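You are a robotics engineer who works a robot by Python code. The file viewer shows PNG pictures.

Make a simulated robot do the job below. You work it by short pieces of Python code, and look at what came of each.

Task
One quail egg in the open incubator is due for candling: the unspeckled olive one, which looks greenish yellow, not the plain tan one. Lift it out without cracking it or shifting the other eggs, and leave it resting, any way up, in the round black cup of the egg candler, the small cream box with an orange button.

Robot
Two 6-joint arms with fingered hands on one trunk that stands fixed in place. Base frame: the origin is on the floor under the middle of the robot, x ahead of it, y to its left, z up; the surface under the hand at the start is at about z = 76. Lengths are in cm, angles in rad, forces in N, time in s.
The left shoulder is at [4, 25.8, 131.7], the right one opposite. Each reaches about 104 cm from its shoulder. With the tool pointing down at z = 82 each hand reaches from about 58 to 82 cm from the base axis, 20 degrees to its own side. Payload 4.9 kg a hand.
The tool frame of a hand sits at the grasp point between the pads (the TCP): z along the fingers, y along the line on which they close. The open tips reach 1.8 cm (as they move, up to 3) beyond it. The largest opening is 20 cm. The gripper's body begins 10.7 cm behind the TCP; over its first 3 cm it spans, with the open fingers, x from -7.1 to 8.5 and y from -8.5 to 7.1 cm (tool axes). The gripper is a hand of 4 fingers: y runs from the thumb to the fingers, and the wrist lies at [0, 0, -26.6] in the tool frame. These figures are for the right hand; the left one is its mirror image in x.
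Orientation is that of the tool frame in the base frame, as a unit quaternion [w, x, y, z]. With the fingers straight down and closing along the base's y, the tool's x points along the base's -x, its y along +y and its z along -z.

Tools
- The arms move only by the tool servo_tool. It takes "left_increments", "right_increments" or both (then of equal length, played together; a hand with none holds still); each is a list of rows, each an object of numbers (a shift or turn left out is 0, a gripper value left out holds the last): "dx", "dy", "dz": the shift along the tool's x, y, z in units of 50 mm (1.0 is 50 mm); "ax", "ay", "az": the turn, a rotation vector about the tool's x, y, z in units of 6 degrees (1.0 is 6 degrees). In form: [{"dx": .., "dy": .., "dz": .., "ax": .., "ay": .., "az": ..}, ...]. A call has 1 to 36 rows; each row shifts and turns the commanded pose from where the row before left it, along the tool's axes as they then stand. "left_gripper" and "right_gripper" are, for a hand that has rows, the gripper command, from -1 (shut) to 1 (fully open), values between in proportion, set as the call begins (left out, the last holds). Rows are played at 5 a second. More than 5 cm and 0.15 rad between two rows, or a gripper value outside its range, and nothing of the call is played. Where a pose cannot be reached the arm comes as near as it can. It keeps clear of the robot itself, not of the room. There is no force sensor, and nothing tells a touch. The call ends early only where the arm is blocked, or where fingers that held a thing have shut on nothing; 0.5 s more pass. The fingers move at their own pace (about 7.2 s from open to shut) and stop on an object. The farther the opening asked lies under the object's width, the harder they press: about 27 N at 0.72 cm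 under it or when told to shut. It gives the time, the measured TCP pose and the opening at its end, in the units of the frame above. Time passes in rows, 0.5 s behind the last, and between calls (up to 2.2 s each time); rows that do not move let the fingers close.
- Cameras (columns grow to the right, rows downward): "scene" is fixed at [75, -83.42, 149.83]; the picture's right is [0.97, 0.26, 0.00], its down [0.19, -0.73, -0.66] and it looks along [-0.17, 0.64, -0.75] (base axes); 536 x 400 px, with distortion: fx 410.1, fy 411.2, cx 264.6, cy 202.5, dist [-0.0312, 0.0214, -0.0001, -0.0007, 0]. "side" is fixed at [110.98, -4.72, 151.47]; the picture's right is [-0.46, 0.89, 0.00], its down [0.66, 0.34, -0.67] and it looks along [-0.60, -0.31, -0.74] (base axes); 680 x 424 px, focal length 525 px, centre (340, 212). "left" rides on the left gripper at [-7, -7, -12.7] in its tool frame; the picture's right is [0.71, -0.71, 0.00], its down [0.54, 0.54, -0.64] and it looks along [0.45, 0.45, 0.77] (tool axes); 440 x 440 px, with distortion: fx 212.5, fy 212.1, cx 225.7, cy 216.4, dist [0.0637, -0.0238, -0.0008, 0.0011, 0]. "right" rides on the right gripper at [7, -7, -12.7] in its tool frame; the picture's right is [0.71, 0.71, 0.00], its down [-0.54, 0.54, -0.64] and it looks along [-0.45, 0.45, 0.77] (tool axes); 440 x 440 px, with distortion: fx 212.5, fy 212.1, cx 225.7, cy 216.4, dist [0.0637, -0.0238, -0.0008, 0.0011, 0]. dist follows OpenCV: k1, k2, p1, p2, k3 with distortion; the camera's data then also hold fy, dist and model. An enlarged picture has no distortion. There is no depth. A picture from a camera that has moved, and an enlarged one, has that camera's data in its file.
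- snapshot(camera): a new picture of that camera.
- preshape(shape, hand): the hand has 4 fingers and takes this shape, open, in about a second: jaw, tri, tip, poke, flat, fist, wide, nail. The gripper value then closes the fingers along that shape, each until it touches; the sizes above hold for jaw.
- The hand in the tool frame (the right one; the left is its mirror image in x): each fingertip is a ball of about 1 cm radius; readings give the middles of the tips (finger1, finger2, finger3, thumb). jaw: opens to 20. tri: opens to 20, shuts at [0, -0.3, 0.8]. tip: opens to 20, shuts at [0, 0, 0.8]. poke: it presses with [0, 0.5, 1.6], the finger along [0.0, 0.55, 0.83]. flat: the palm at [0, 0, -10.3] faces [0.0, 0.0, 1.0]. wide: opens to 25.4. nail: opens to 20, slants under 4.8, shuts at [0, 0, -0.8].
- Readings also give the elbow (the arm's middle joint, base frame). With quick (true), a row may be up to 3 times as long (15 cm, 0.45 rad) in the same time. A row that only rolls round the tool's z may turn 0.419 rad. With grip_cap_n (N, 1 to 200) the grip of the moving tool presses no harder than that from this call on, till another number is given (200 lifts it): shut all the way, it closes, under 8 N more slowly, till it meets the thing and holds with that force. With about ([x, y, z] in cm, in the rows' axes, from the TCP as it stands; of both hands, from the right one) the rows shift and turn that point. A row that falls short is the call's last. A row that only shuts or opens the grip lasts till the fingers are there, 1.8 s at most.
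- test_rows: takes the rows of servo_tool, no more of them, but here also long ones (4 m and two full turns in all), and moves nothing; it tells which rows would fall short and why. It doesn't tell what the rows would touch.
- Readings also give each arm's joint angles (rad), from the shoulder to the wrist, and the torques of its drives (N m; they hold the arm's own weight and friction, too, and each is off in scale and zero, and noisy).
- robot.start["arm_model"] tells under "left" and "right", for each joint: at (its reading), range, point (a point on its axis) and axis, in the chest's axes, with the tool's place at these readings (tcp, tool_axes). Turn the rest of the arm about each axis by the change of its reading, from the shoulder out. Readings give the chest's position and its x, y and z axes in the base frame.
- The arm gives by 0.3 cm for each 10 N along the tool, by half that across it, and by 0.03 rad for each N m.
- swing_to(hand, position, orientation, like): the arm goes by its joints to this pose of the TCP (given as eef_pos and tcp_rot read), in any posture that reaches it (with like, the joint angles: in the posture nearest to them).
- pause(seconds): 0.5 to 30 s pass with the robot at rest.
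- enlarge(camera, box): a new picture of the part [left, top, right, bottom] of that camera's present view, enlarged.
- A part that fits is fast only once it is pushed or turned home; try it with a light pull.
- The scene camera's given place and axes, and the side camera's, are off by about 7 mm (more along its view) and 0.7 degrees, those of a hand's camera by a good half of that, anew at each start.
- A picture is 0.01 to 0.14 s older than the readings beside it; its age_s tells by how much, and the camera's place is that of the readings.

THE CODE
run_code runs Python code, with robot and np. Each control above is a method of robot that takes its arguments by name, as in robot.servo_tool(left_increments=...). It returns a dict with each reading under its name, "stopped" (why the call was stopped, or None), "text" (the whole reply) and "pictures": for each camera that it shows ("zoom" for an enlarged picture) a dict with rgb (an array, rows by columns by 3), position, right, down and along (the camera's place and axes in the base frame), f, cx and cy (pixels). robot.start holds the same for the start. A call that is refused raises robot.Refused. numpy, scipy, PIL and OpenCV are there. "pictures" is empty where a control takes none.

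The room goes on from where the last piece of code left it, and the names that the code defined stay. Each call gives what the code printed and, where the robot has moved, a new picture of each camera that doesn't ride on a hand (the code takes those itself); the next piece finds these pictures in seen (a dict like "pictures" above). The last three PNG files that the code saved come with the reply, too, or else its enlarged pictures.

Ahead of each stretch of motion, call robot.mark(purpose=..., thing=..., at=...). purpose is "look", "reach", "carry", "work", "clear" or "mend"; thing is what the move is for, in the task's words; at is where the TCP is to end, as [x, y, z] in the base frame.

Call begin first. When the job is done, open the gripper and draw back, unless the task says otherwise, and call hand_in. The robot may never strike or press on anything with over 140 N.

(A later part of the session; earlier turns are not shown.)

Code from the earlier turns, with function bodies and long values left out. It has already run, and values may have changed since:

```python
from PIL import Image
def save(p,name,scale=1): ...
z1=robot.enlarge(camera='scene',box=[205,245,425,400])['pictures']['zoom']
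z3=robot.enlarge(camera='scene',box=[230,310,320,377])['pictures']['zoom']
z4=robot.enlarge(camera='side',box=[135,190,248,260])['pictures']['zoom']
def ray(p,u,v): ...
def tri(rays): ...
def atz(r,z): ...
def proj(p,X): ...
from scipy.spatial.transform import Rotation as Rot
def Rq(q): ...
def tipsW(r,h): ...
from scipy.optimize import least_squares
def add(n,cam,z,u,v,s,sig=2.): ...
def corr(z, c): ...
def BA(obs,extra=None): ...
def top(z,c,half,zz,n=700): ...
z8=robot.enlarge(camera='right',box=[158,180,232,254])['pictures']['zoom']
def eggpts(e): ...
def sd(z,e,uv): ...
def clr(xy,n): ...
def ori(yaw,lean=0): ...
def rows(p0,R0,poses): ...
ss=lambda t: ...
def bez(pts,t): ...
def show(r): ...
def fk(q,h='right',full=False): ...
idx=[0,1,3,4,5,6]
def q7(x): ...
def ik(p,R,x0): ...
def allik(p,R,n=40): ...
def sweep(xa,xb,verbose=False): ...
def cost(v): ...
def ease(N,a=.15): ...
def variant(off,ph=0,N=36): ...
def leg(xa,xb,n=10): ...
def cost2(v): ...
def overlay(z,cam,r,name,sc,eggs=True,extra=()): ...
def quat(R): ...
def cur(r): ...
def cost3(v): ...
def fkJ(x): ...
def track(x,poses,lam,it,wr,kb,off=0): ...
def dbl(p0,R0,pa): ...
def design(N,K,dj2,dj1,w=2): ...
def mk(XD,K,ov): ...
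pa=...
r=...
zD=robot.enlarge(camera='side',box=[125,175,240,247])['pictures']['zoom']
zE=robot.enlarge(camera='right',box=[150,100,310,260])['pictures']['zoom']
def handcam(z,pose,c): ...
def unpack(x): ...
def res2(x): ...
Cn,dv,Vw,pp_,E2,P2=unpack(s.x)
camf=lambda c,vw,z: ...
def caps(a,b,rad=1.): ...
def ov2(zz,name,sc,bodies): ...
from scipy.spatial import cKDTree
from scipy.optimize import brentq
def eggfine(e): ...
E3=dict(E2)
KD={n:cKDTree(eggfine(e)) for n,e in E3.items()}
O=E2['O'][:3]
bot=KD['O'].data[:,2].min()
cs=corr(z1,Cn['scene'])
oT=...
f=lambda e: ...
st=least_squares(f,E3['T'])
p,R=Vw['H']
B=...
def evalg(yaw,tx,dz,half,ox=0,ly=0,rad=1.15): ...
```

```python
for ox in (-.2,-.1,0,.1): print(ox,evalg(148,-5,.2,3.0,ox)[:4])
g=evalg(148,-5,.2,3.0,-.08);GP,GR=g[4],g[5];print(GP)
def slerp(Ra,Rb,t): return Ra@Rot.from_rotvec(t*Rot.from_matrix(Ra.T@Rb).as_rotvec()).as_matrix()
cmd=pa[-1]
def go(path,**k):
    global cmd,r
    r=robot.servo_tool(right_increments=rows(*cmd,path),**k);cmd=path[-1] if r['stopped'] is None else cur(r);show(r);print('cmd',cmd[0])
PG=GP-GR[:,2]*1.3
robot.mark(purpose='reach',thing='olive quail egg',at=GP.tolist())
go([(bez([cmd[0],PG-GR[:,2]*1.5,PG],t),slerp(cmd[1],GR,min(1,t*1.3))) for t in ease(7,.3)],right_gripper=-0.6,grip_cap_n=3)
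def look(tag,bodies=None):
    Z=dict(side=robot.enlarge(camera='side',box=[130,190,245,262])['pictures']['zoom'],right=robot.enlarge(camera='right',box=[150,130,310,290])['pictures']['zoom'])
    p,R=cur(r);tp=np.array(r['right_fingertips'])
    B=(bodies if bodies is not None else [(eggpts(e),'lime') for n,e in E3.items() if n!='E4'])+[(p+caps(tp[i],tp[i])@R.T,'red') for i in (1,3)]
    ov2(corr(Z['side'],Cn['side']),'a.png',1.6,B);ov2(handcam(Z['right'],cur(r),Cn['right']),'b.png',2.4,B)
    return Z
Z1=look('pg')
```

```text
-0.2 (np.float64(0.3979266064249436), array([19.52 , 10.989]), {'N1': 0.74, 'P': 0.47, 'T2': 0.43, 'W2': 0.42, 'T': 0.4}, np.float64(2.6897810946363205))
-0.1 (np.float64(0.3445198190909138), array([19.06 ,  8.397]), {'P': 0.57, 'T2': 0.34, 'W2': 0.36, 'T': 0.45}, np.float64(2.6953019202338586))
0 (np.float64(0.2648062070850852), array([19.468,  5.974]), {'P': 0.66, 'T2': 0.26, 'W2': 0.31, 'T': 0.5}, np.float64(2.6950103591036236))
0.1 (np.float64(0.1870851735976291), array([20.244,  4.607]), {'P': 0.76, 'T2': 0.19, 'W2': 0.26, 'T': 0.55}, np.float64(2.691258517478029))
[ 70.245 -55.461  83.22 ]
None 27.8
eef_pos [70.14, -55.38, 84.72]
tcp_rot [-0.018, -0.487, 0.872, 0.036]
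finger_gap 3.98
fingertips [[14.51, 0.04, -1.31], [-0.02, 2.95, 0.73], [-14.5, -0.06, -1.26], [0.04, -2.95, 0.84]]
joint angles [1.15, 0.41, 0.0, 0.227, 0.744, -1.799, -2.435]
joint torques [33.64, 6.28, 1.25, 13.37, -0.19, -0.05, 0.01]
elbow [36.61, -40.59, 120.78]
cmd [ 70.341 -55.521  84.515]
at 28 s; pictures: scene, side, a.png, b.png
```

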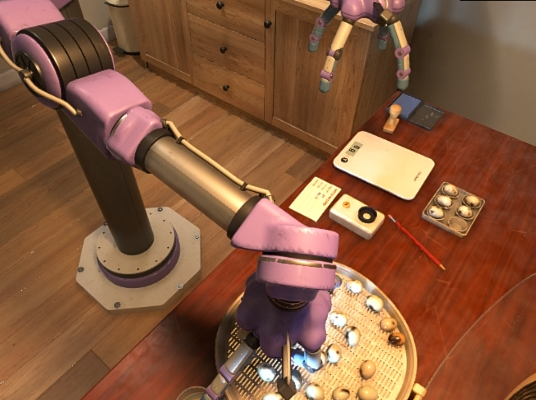

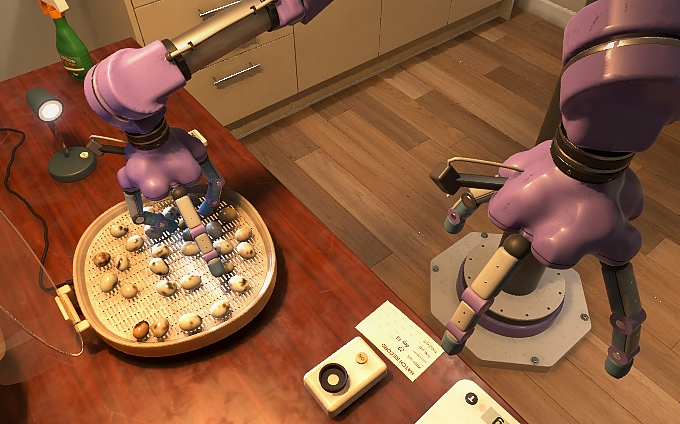

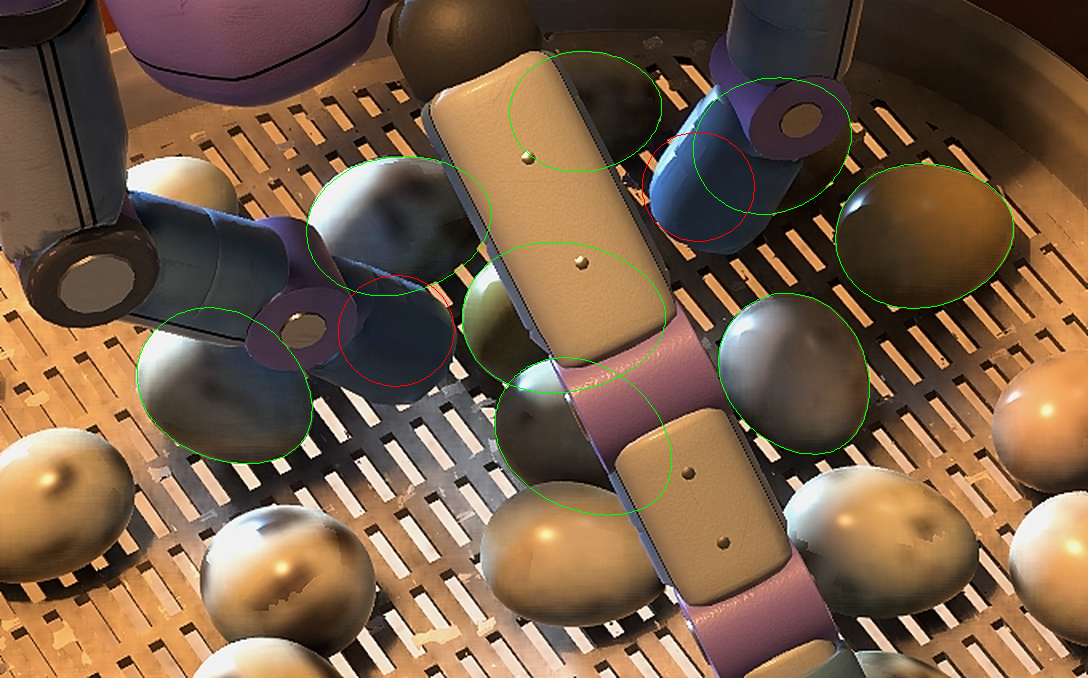

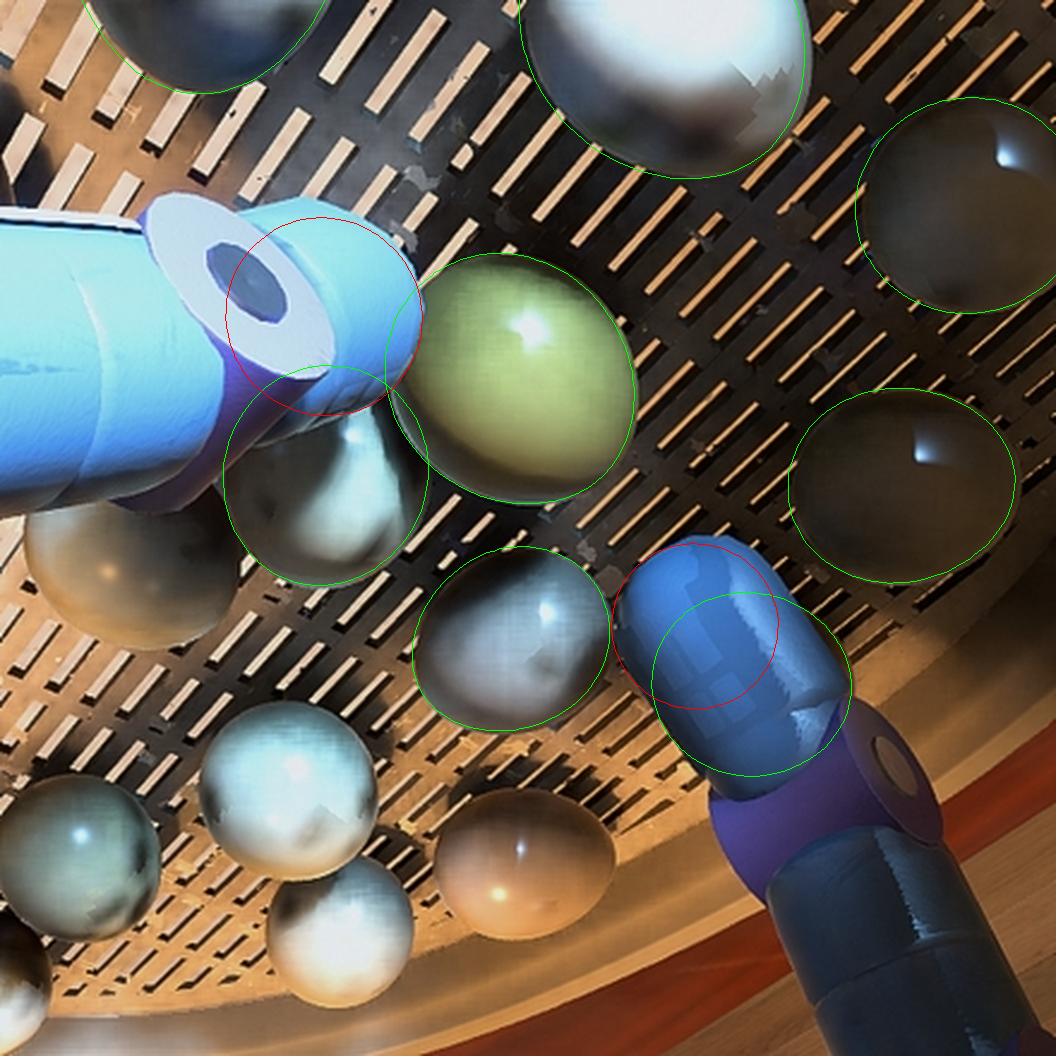

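```python
xn=np.array(r['right_joint angles'])[idx];print(fk(q7(xn))[0],np.degrees(Rot.from_matrix(GR.T@cur(r)[1]).as_rotvec()))
print('PG',ik(PG,GR,xn))
for tx in (-5,-4,-3,-2.5,-2):
    b=max(((evalg(y,tx,.22,2.97,ox),y,ox) for y in range(146,154,1) for ox in (-.15,-.08,0)),key=lambda t:t[0][0]);g=b[0]
    print(tx,b[1:],g[:5],ik(g[4],g[5],xn))
# true pose from the pins
zs=corr(Z1['side'],Cn['side']);zh=handcam(Z1['right'],(np.zeros(3),np.eye(3)),Cn['right'])
def pinT(zh,u,v):
    o,d=ray(zh,(u+.5)/2.4-.5,(v+.5)/2.4-.5);return o+d*(1-o[0])/d[0]
for a,b in(((247,282),(304,330)),((894,765),(802,119))):
    t=pinT(zh,*a)*[-1,1,1];print(t,(proj(zs,cur(r)[0]+cur(r)[1]@t)+.5)*1.6-.5,b)
```

```text
[ 70.236 -55.178  84.66 ] [ 0.389 -0.18  -0.373]
PG (array([ 1.181,  0.411,  0.17 ,  0.712, -1.761, -2.453]), np.float64(0.3032954053716185))
-5 (148, -0.15) (np.float64(0.40497849767297245), array([19.54, 10.04]), {'N1': 0.76, 'P': 0.52, 'T2': 0.4, 'W2': 0.42, 'T': 0.45}, np.float64(2.6902736056960954), array([ 70.281, -55.401,  83.24 ])) (array([ 1.163,  0.408,  0.17 ,  0.706, -1.733, -2.464]), np.float64(0.49226532262074946))
-4 (148, -0.15) (np.float64(0.37308385549789413), array([19.849, 10.317]), {'N1': 0.76, 'P': 0.51, 'T2': 0.37, 'W2': 0.46, 'T': 0.38}, np.float64(2.696241387742762), array([ 70.264, -55.39 ,  83.243])) (array([ 1.163,  0.407,  0.17 ,  0.697, -1.719, -2.469]), np.float64(0.13749031228281763))
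-3 (148, -0.15) (np.float64(0.31473111091816475), array([19.36 ,  8.906]), {'N1': 0.76, 'P': 0.5, 'T2': 0.34, 'W2': 0.51, 'T': 0.31}, np.float64(2.702279891124732), array([ 70.247, -55.38 ,  83.245])) (array([ 1.065,  0.411,  0.342,  0.771, -1.808, -2.407]), np.float64(3.082057482456986e-14))
-2.5 (148, -0.15) (np.float64(0.2770297080670099), array([18.435, 10.421]), {'N1': 0.75, 'P': 0.5, 'T2': 0.32, 'W2': 0.53, 'T': 0.28}, np.float64(2.705064965053045), array([ 70.238, -55.374,  83.246])) (array([ 1.03 ,  0.413,  0.402,  0.794, -1.833, -2.386]), np.float64(3.493600779316441e-14))
-2 (149, -0.15) (np.float64(0.2501764877615593), array([18.16 ,  8.775]), {'N1': 0.71, 'P': 0.54, 'T2': 0.25, 'W2': 0.59, 'T': 0.28}, np.float64(2.704758246136794), array([ 70.228, -55.366,  83.247])) (array([ 1.003,  0.415,  0.449,  0.811, -1.85 , -2.387]), np.float64(9.860530272436238e-14))
[-1.    -4.32  -1.439] [300.686 323.282] (304, 330)
[-1.     5.066 -0.841] [802.585 114.61 ] (802, 119)
at 28 s; pictures: none, as the robot has not moved
```

```python
g=evalg(148,-3,.22,2.97,-.11);GP,GR=g[4],g[5];print(g[:5])
robot.mark(purpose='reach',thing='olive quail egg',at=GP.tolist())
go([(bez([cmd[0],GP-GR[:,2]*1.0,GP],t),slerp(cmd[1],GR,min(1,t*2))) for t in ease(5,.3)])
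Z2=look('g')
```

```text
(np.float64(0.3093235330373767), array([20.347,  9.197]), {'N1': 0.79, 'P': 0.54, 'T2': 0.31, 'W2': 0.49, 'T': 0.34}, np.float64(2.7039531529431904), array([ 70.228, -55.415,  83.245]))
None 29.1
eef_pos [70.09, -55.29, 83.51]
tcp_rot [-0.013, -0.485, 0.874, 0.021]
finger_gap 3.98
fingertips [[14.51, 0.04, -1.31], [-0.02, 2.95, 0.73], [-14.5, -0.06, -1.26], [0.04, -2.95, 0.84]]
joint angles [1.038, 0.412, 0.0, 0.393, 0.794, -1.84, -2.384]
joint torques [32.22, 7.67, 1.17, 13.39, -0.11, -0.01, -0.08]
elbow [35.1, -40.83, 117.16]
cmd [ 70.228 -55.415  83.245]
at 29 s; pictures: scene, side, a.png, b.png
```

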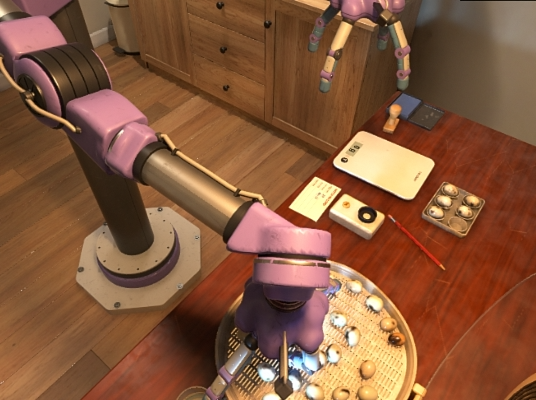

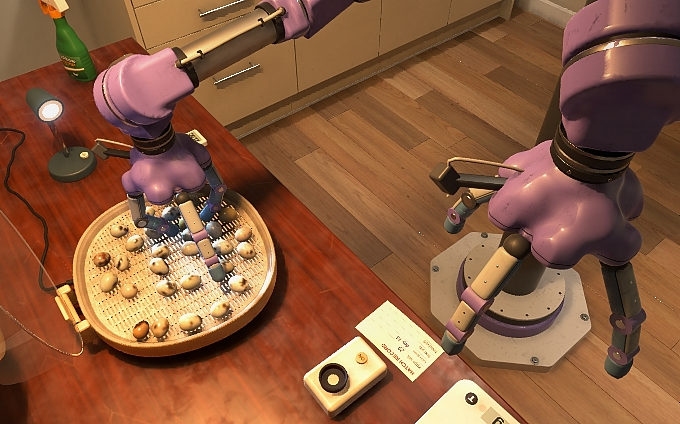

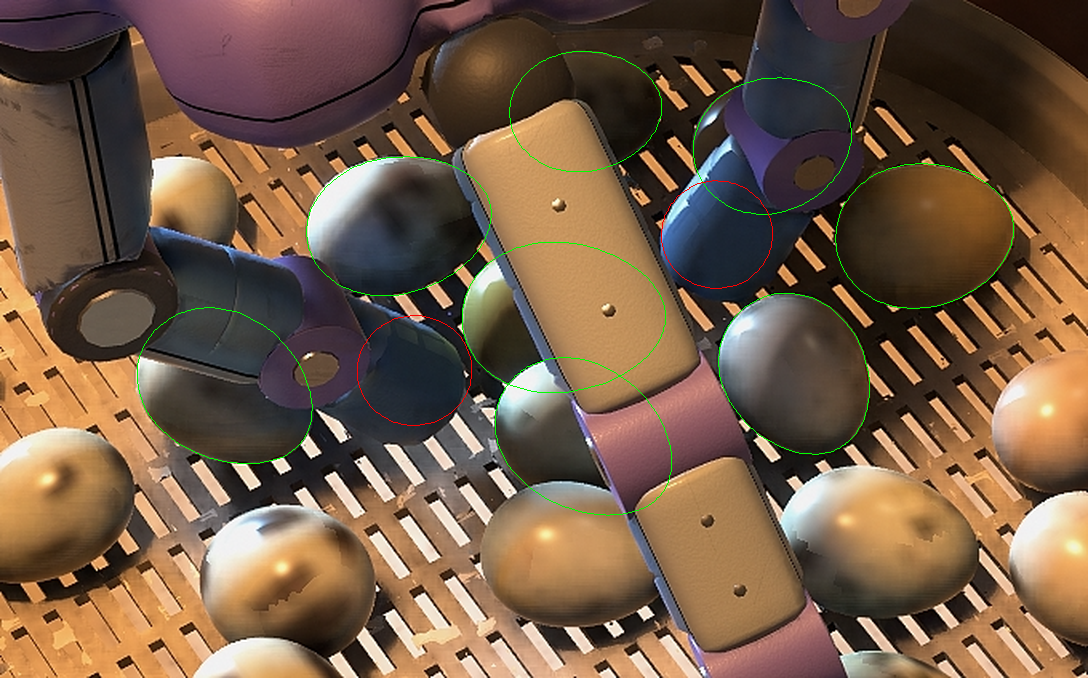

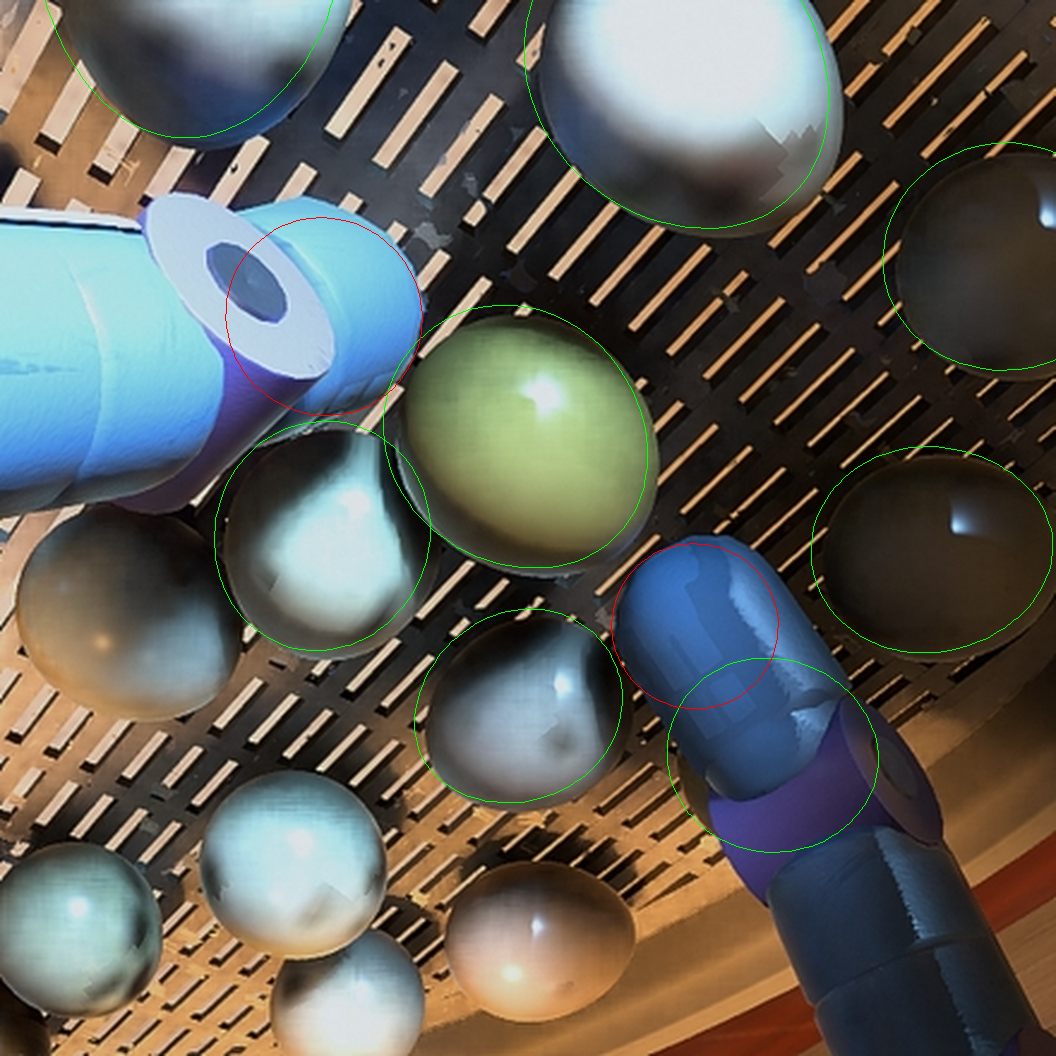

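```python
def truepose(Z,sil_,pins_,r):
    zs=corr(Z['side'],Cn['side']);p,R=cur(r)
    def f(x):
        pose=(p+x[:3],Rot.from_rotvec(x[3:]).as_matrix()@R);zz=handcam(Z['right'],pose,Cn['right']);o=[x[:3]/.15,x[3:]/.003]
        for n,q in sil_.items(): o.append(sd(zz,E3[n],(np.array(q)+.5)/2.4-.5)/1.5)
        for t,uv in pins_: o.append((proj(zs,pose[0]+pose[1]@t)-((np.array(uv)+.5)/1.6-.5))/1.)
        return np.concatenate(o)
    s=least_squares(f,np.zeros(6));print(s.x,s.cost);return p+s.x[:3],Rot.from_rotvec(s.x[3:]).as_matrix()@R
tpz=truepose(Z2,dict(O=[(398,430),(430,350),(510,313),(600,348),(659,460),(630,545),(550,577),(455,545)],P=[(424,725),(460,648),(540,616),(632,705),(595,780),(515,810)],T2=[(822,560),(860,482),(940,455),(925,661)],W1=[(540,70),(590,180),(720,238),(815,190),(844,105)],N1=[(224,550),(335,430),(439,535),(325,659)]),
 [(np.array([-1,-4.32,-1.44]),(316,369)),(np.array([-1,5.066,-.84]),(815,172))],r)
print(tpz[0],GP,(GP-tpz[0])@GR,np.degrees(Rot.from_matrix(GR.T@tpz[1]).as_rotvec()))
for sy in(1,-1):
    b=tpz[0]+tpz[1]@[0,sy*2.98,.8];print(b,KD['O'].query(b)[0]-1)
```

```text
[ 0.153 -0.061 -0.046  0.     0.001  0.001] 3.532435199035671
[ 70.243 -55.351  83.464] [ 70.228 -55.415  83.245] [ 0.062 -0.032  0.217] [ 0.115  0.17  -0.116]
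[ 67.681 -53.76   82.815] 0.3525096366865148
[ 72.735 -56.904  82.515] 0.2634207341350605
at 29 s; pictures: none, as the robot has not moved
```

```python
tgt=cmd[0]+np.array([0.02,-0.05,-0.26])
go([(tgt,GR)])
go([(tgt,GR)]*3,right_gripper=-1,grip_cap_n=3)
Z3=look('c')
```

```text
None 29.8
eef_pos [70.23, -55.39, 83.16]
tcp_rot [-0.013, -0.486, 0.874, 0.021]
finger_gap 3.98
fingertips [[14.51, 0.04, -1.31], [-0.02, 2.95, 0.73], [-14.5, -0.06, -1.26], [0.04, -2.95, 0.84]]
joint angles [1.047, 0.412, 0.0, 0.368, 0.78, -1.819, -2.398]
joint torques [32.55, 8.07, 0.8, 12.36, -0.19, 0.0, -0.04]
elbow [35.13, -41.11, 117.55]
cmd [ 70.248 -55.465  82.985]
None 31.2
eef_pos [70.22, -55.4, 83.14]
tcp_rot [-0.013, -0.485, 0.874, 0.021]
finger_gap 3.01
fingertips [[13.32, -0.05, -0.32], [0.04, 2.45, 0.8], [-13.27, -0.03, -0.33], [-0.06, -2.51, 0.82]]
joint angles [1.047, 0.412, 0.0, 0.37, 0.782, -1.82, -2.398]
joint torques [32.71, 7.53, 1.24, 12.91, -0.08, -0.1, -0.1]
elbow [35.22, -40.96, 117.22]
cmd [ 70.248 -55.465  82.985]
at 31 s; pictures: scene, side, a.png, b.png
```

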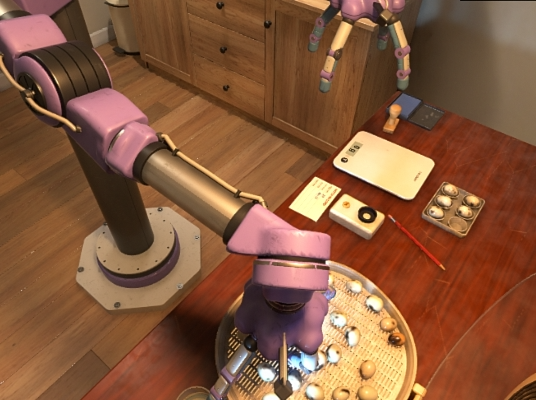

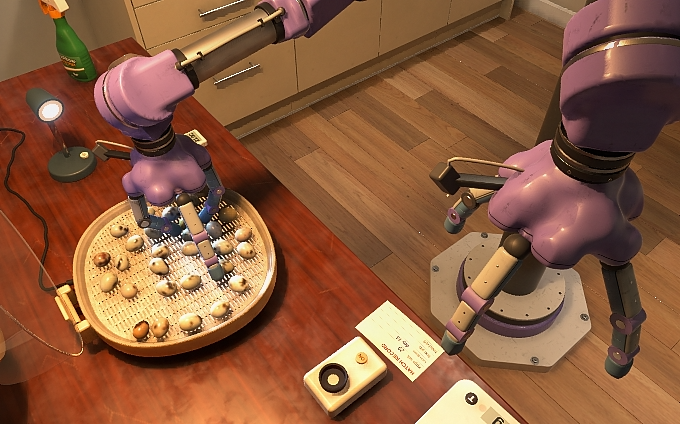

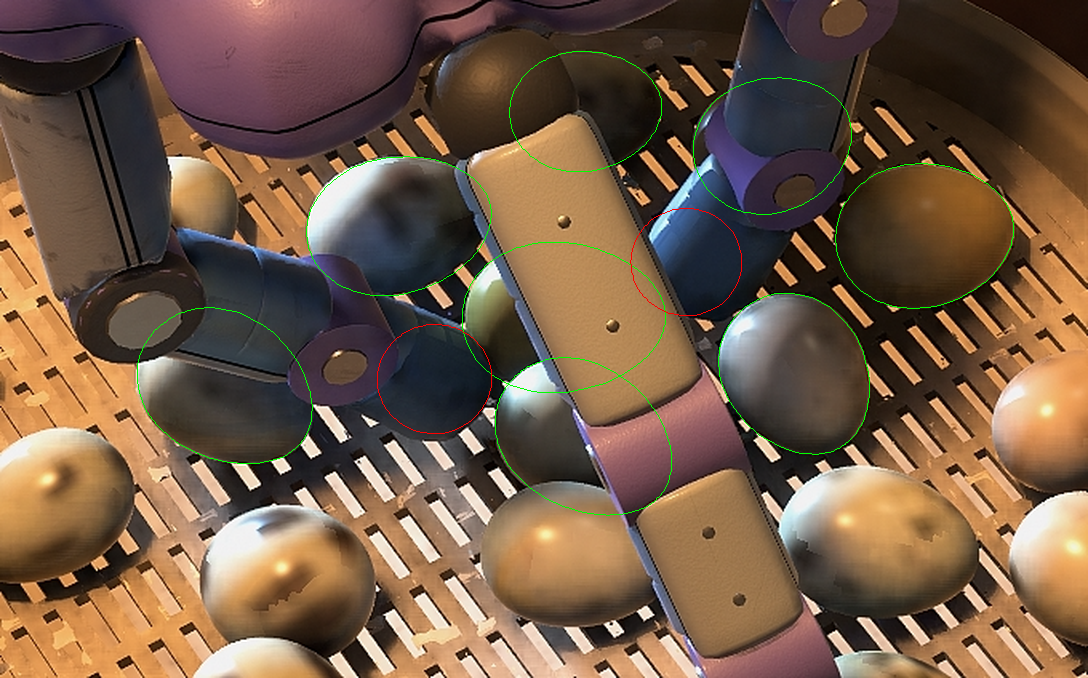

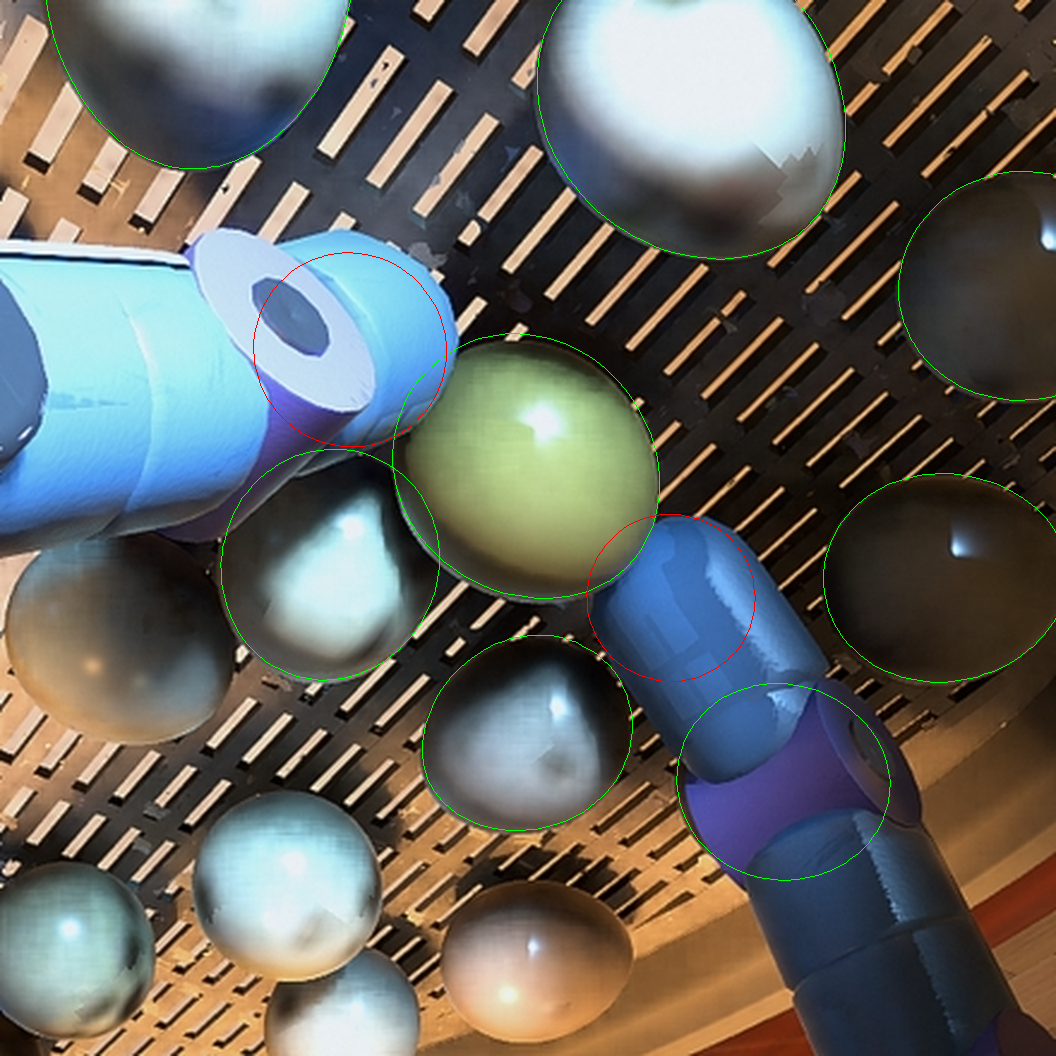

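```python
rG=r;pG,RG=cur(r)
eggT=(eggpts(E3['O'])-pG)@RG;OT=(O-pG)@RG;print(OT)
QR=ori(120,16);CUP=P2['rim'].copy();QP=np.r_[CUP[:2],81.2]-QR@OT;print(QP)
robot.mark(purpose='carry',thing='olive quail egg',at=QP.tolist())
b0=cmd[0].copy()
go([(b0+[0,0,h]+GR[:,0]*min(h,1)*.1,GR) for h in (.2,.55,1.0,1.5,1.9)])
p,R=cur(r)
Z4=look('l',[(eggpts(e),'lime') for n,e in E3.items() if n not in('E4','O')]+[(p+eggT@R.T,'yellow')])
```

```text
[0.116 0.048 0.914]
[ 82.47  -20.681  82.111]
None 32.5
eef_pos [70.11, -55.48, 85.02]
tcp_rot [-0.012, -0.485, 0.874, 0.021]
finger_gap 3.04
fingertips [[13.17, 0.03, -0.18], [0.04, 2.45, 0.8], [-13.24, 0.05, -0.28], [-0.06, -2.51, 0.82]]
joint angles [1.009, 0.421, 0.0, 0.483, 0.85, -1.925, -2.332]
joint torques [32.43, 8.7, 0.92, 12.49, -0.18, 0.02, -0.01]
elbow [34.56, -40.96, 116.37]
cmd [ 70.195 -55.55   84.885]
at 33 s; pictures: scene, side, a.png, b.png
```

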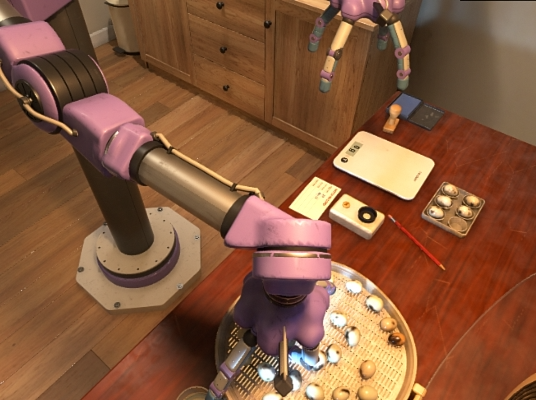

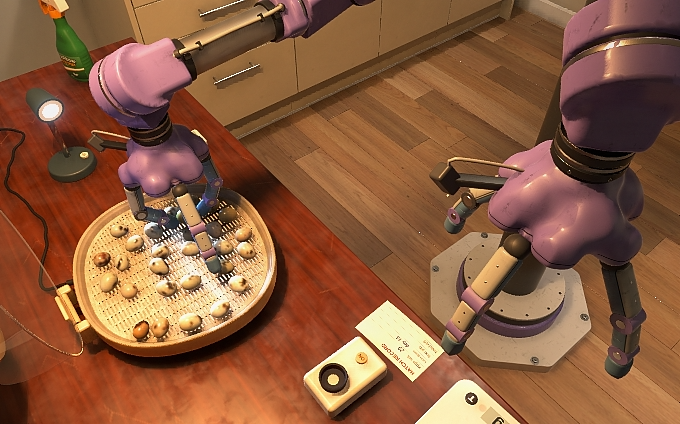

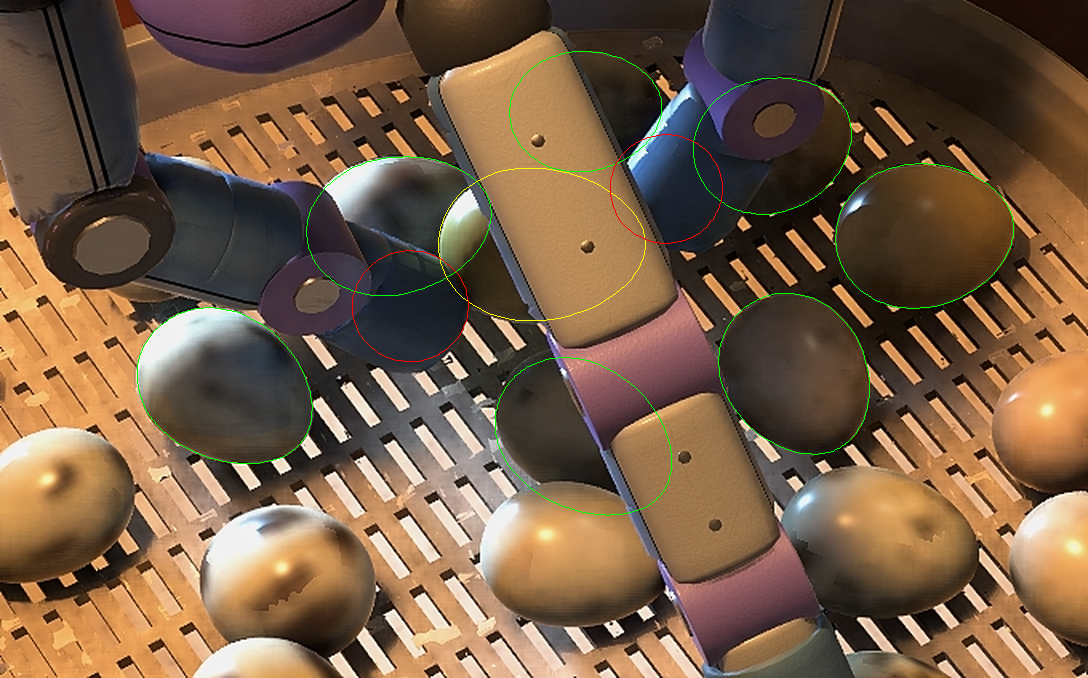

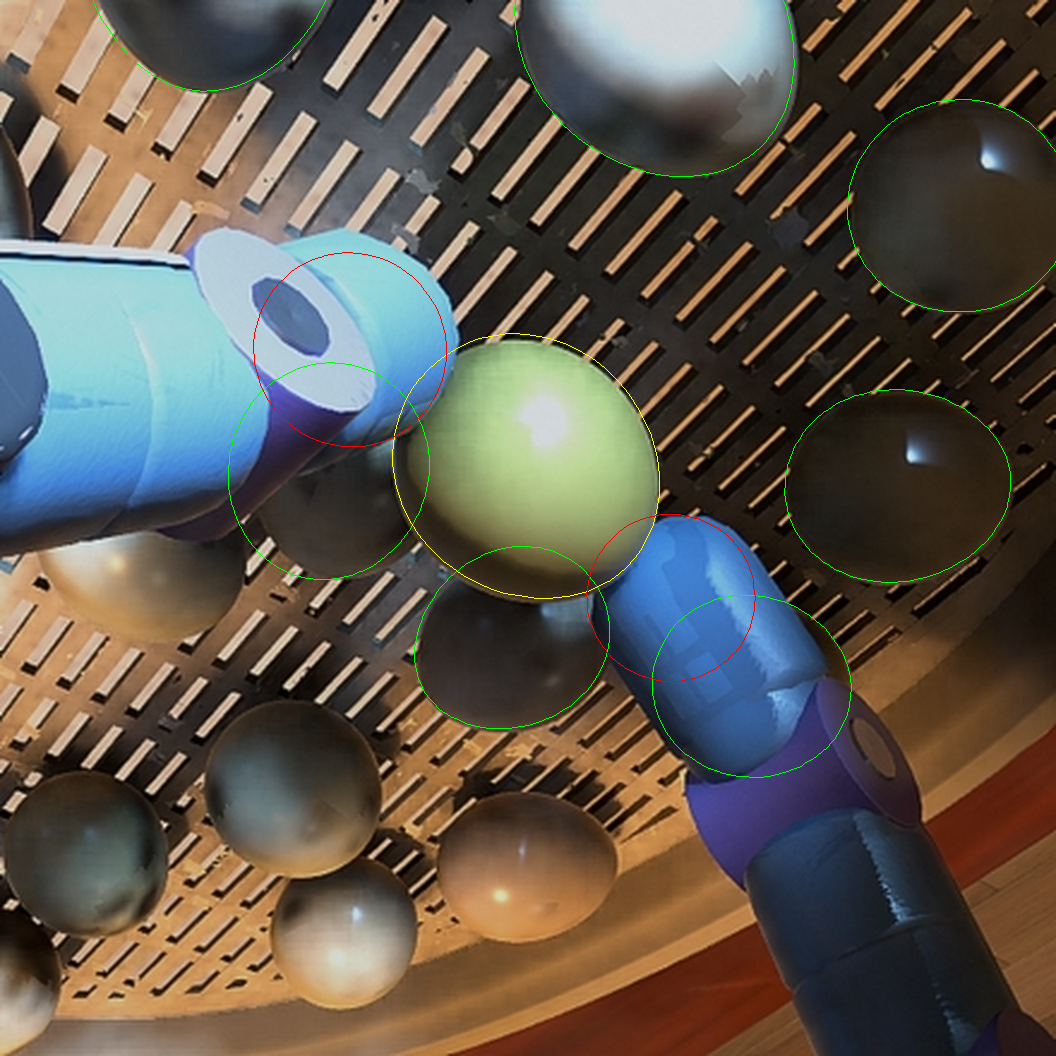

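```python
a0,Ra=cmd;QH=QP+[0,0,2.0]
path=[(bez([a0,a0+[0,0,8],QH+[-1,-2,9],QH],t),slerp(Ra,QR,ss(min(1,t*1.12)))) for t in ease(24,.25)]
x=np.array(r['right_joint angles'])[idx];tp=np.array(r['right_fingertips'])
okp=True
for p,R in path[::2]+path[-1:]:
    x,e=ik(p,R,x);okp&=(e<.02 and x[2]>.33);print(p.round(1),x,round(e,2),(p+R@tp[0]).round(1))
t=robot.test_rows(right_increments=rows(*cmd,path))['text'];print(t)
if okp and t.startswith('every'):
    go(path)
    def look2():
        Z=dict(side=robot.enlarge(camera='side',box=[275,325,405,407])['pictures']['zoom'],right=robot.enlarge(camera='right',box=[150,130,310,290])['pictures']['zoom'],scene=robot.enlarge(camera='scene',box=[322,175,412,242])['pictures']['zoom'])
        p,R=cur(r);tt=np.linspace(0,6.3,50);ring=lambda rad,z:np.c_[CUP[0]+rad*np.cos(tt),CUP[1]+rad*np.sin(tt),np.full(50,z)]
        B=[(p+eggT@R.T,'yellow'),(ring(2.08,CUP[2]),'cyan')]
        ov2(corr(Z['side'],Cn['side']),'a.png',1.6,B);ov2(handcam(Z['right'],cur(r),Cn['right']),'b.png',2.4,B);ov2(corr(Z['scene'],Cn['scene']),'c.png',2,B);return Z
    Z5=look2()
```

```text
[ 70.2 -55.5  85. ] [ 1.028  0.421  0.447  0.836 -1.907 -2.348] 0.0 [ 63.2 -66.7  85.2]
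[ 70.3 -55.4  85.8] [ 1.015  0.423  0.492  0.865 -1.95  -2.315] 0.0 [ 63.2 -66.5  86. ]
[ 70.6 -54.3  87.3] [ 0.987  0.42   0.581  0.925 -2.026 -2.231] 0.0 [ 63.4 -65.3  87.4]
[ 71.6 -51.4  89.1] [ 0.948  0.397  0.7    1.    -2.106 -2.083] 0.0 [ 63.8 -62.   88.7]
[ 73.2 -47.   90.2] [ 0.914  0.353  0.806  1.044 -2.143 -1.92 ] 0.0 [ 64.6 -56.9  89.3]
[ 75.  -41.7  90.8] [ 0.889  0.289  0.884  1.035 -2.127 -1.774] 0.0 [ 65.6 -50.7  89.2]
[ 76.9 -36.   90.8] [ 0.873  0.211  0.924  0.974 -2.065 -1.662] 0.0 [ 66.8 -44.2  88.5]
[ 78.8 -30.6  90.1] [ 0.87   0.13   0.921  0.876 -1.968 -1.59 ] 0.0 [ 68.2 -37.9  87.2]
[ 80.5 -25.9  88.8] [ 0.881  0.057  0.869  0.767 -1.849 -1.559] 0.0 [ 69.6 -32.5  85.5]
[ 81.7 -22.5  86.9] [ 0.911  0.006  0.768  0.673 -1.727 -1.571] 0.0 [ 70.7 -28.8  83.4]
[ 82.3 -21.1  85.2] [ 0.94  -0.015  0.674  0.621 -1.639 -1.602] 0.0 [ 71.3 -27.4  81.7]
[ 82.5 -20.7  84.2] [ 0.952 -0.02   0.627  0.6   -1.594 -1.621] 0.0 [ 71.4 -27.   80.8]
[ 82.5 -20.7  84.1] [ 0.954 -0.02   0.621  0.597 -1.588 -1.624] 0.0 [ 71.4 -27.   80.7]
every row is in reach
right fingertips at the last pose, as now bent (base frame): [[71.4, -27.0, 80.7], [81.3, -18.3, 83.4], [93.3, -14.2, 88.1], [83.8, -22.6, 83.5]]
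None 37.6
eef_pos [82.38, -20.52, 84.3]
tcp_rot [0.135, -0.258, 0.956, 0.034]
finger_gap 3.04
fingertips [[13.17, 0.03, -0.18], [0.04, 2.45, 0.8], [-13.24, 0.05, -0.28], [-0.06, -2.51, 0.82]]
joint angles [0.946, -0.024, 0.0, 0.639, 0.593, -1.597, -1.62]
joint torques [34.66, -0.47, 0.54, 14.52, 0.03, 0.36, -0.04]
elbow [36.12, -24.85, 112.64]
cmd [ 82.47  -20.681  84.111]
at 38 s; pictures: scene, side, a.png, b.png, c.png
```

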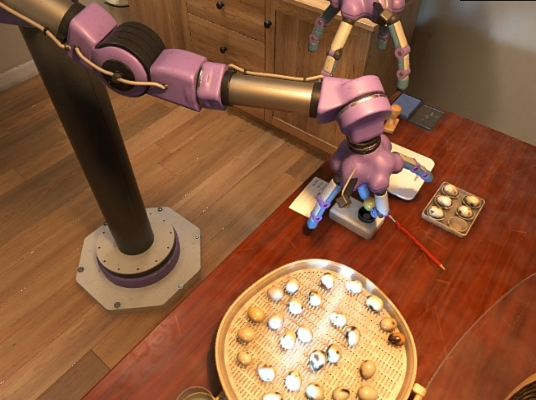

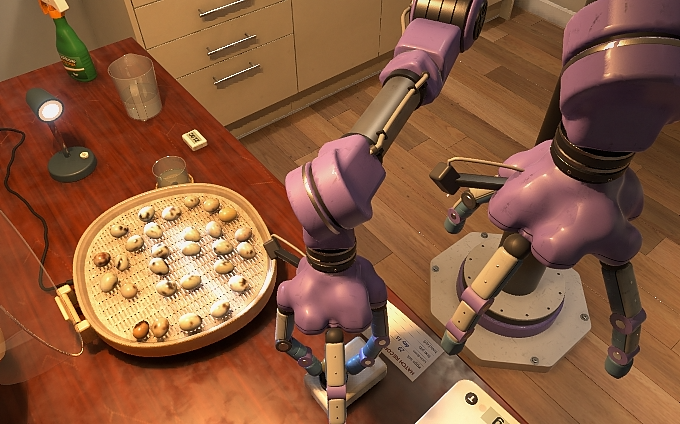

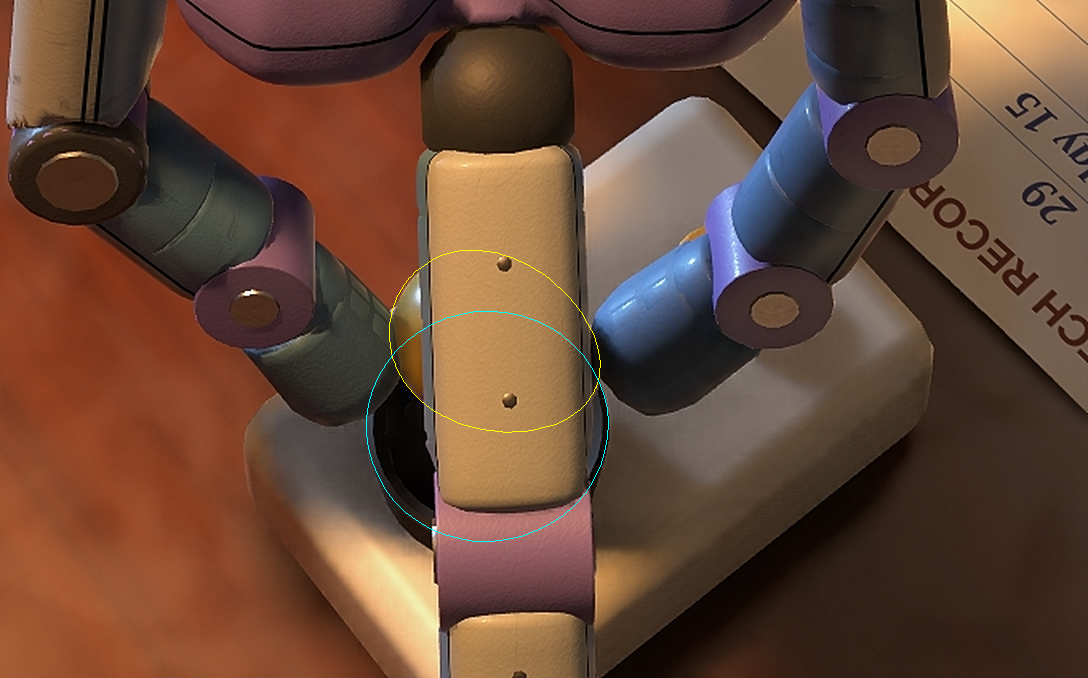

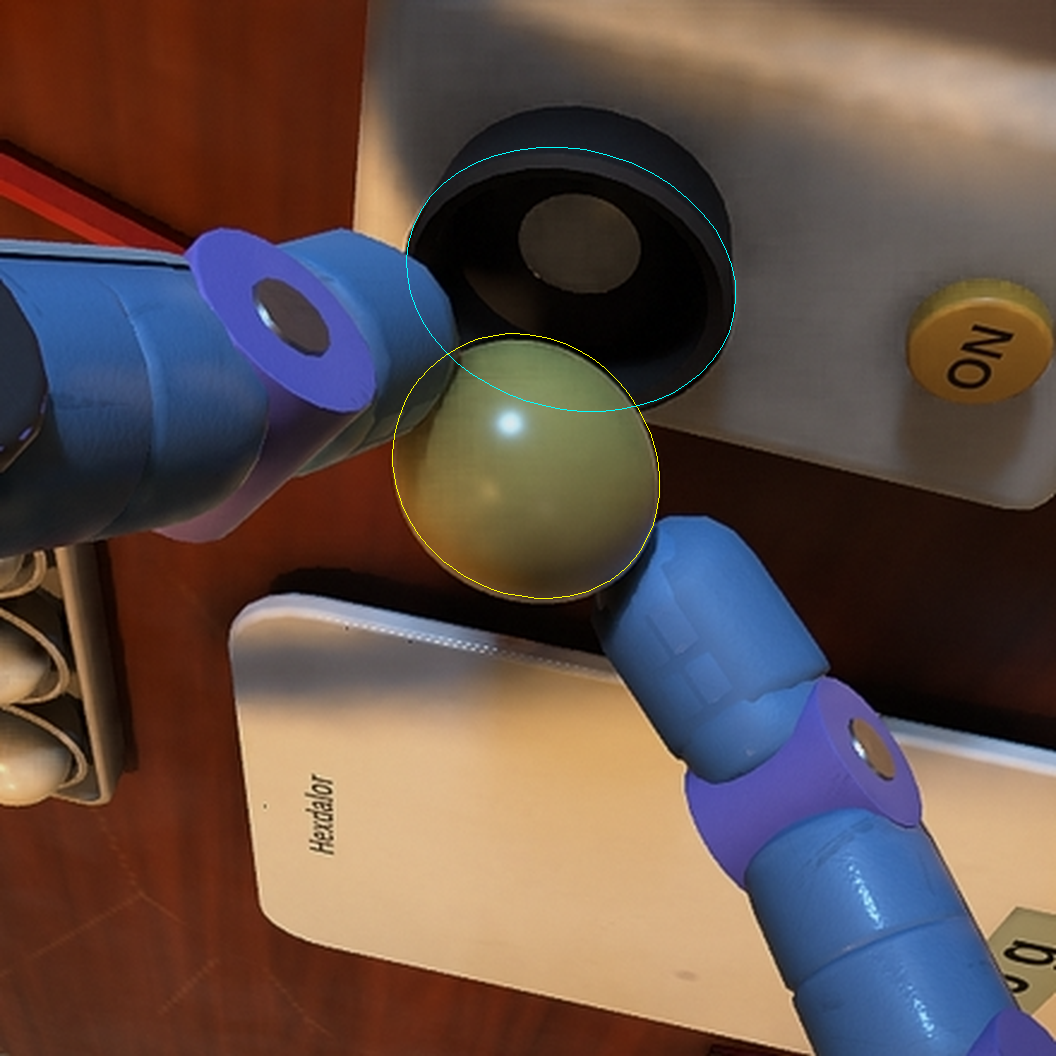

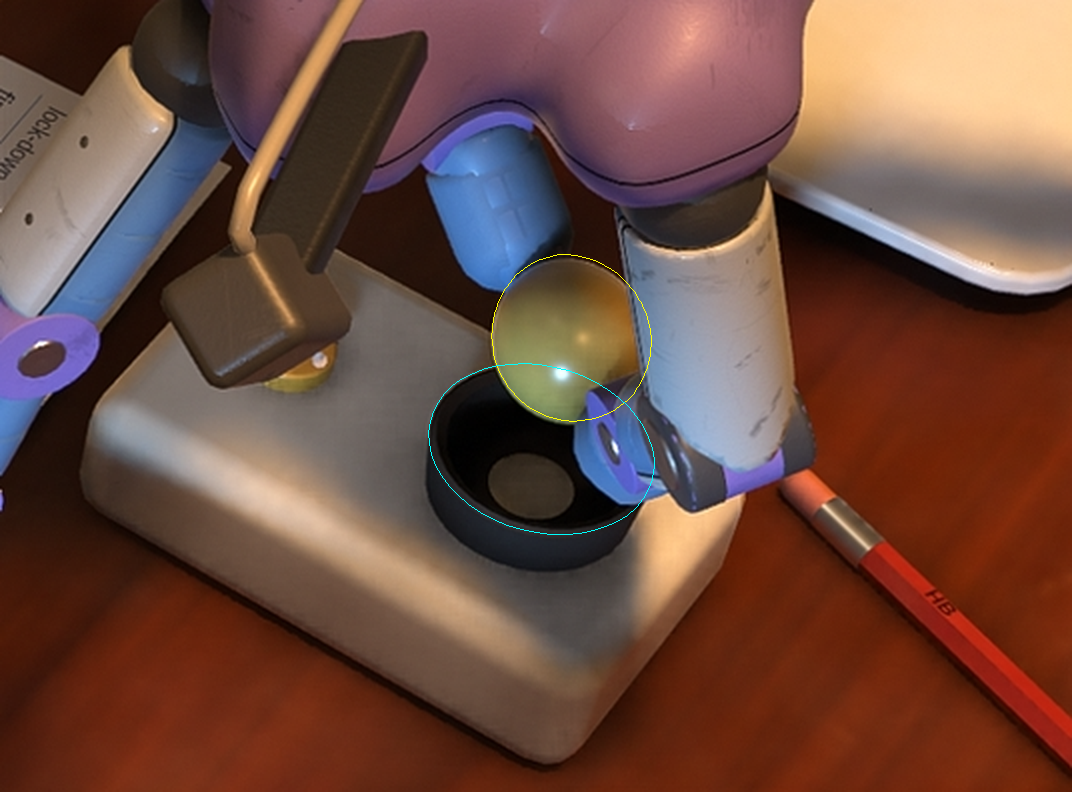

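```python
p,R=cur(r);ec=p+R@(OT+[0,.03,0]);print(ec,CUP)
d=np.r_[CUP[:2]-ec[:2],-2.35];b0=cmd[0].copy();print(d)
robot.mark(purpose='carry',thing='olive quail egg',at=(p+d).tolist())
go([(b0+np.r_[d[:2]*min(1,t*1.6),d[2]*t],QR) for t in (.1,.3,.52,.72,.86,.95,1)])
Z6=look2()
```

```text
[ 82.464 -20.386  83.389] [ 82.567 -20.569  80.356]
[ 0.103 -0.184 -2.35 ]
None 39.3
eef_pos [82.6, -20.65, 82.06]
tcp_rot [0.136, -0.259, 0.956, 0.035]
finger_gap 2.99
fingertips [[13.17, 0.03, -0.18], [0.07, 2.54, 0.77], [-13.24, 0.05, -0.28], [-0.06, -2.57, 0.96]]
joint angles [0.972, -0.021, 0.0, 0.536, 0.564, -1.499, -1.67]
joint torques [33.54, 1.37, 0.84, 12.8, -0.2, 0.46, -0.13]
elbow [36.79, -25.07, 113.16]
cmd [ 82.573 -20.865  81.761]
at 39 s; pictures: scene, side, a.png, b.png, c.png
```

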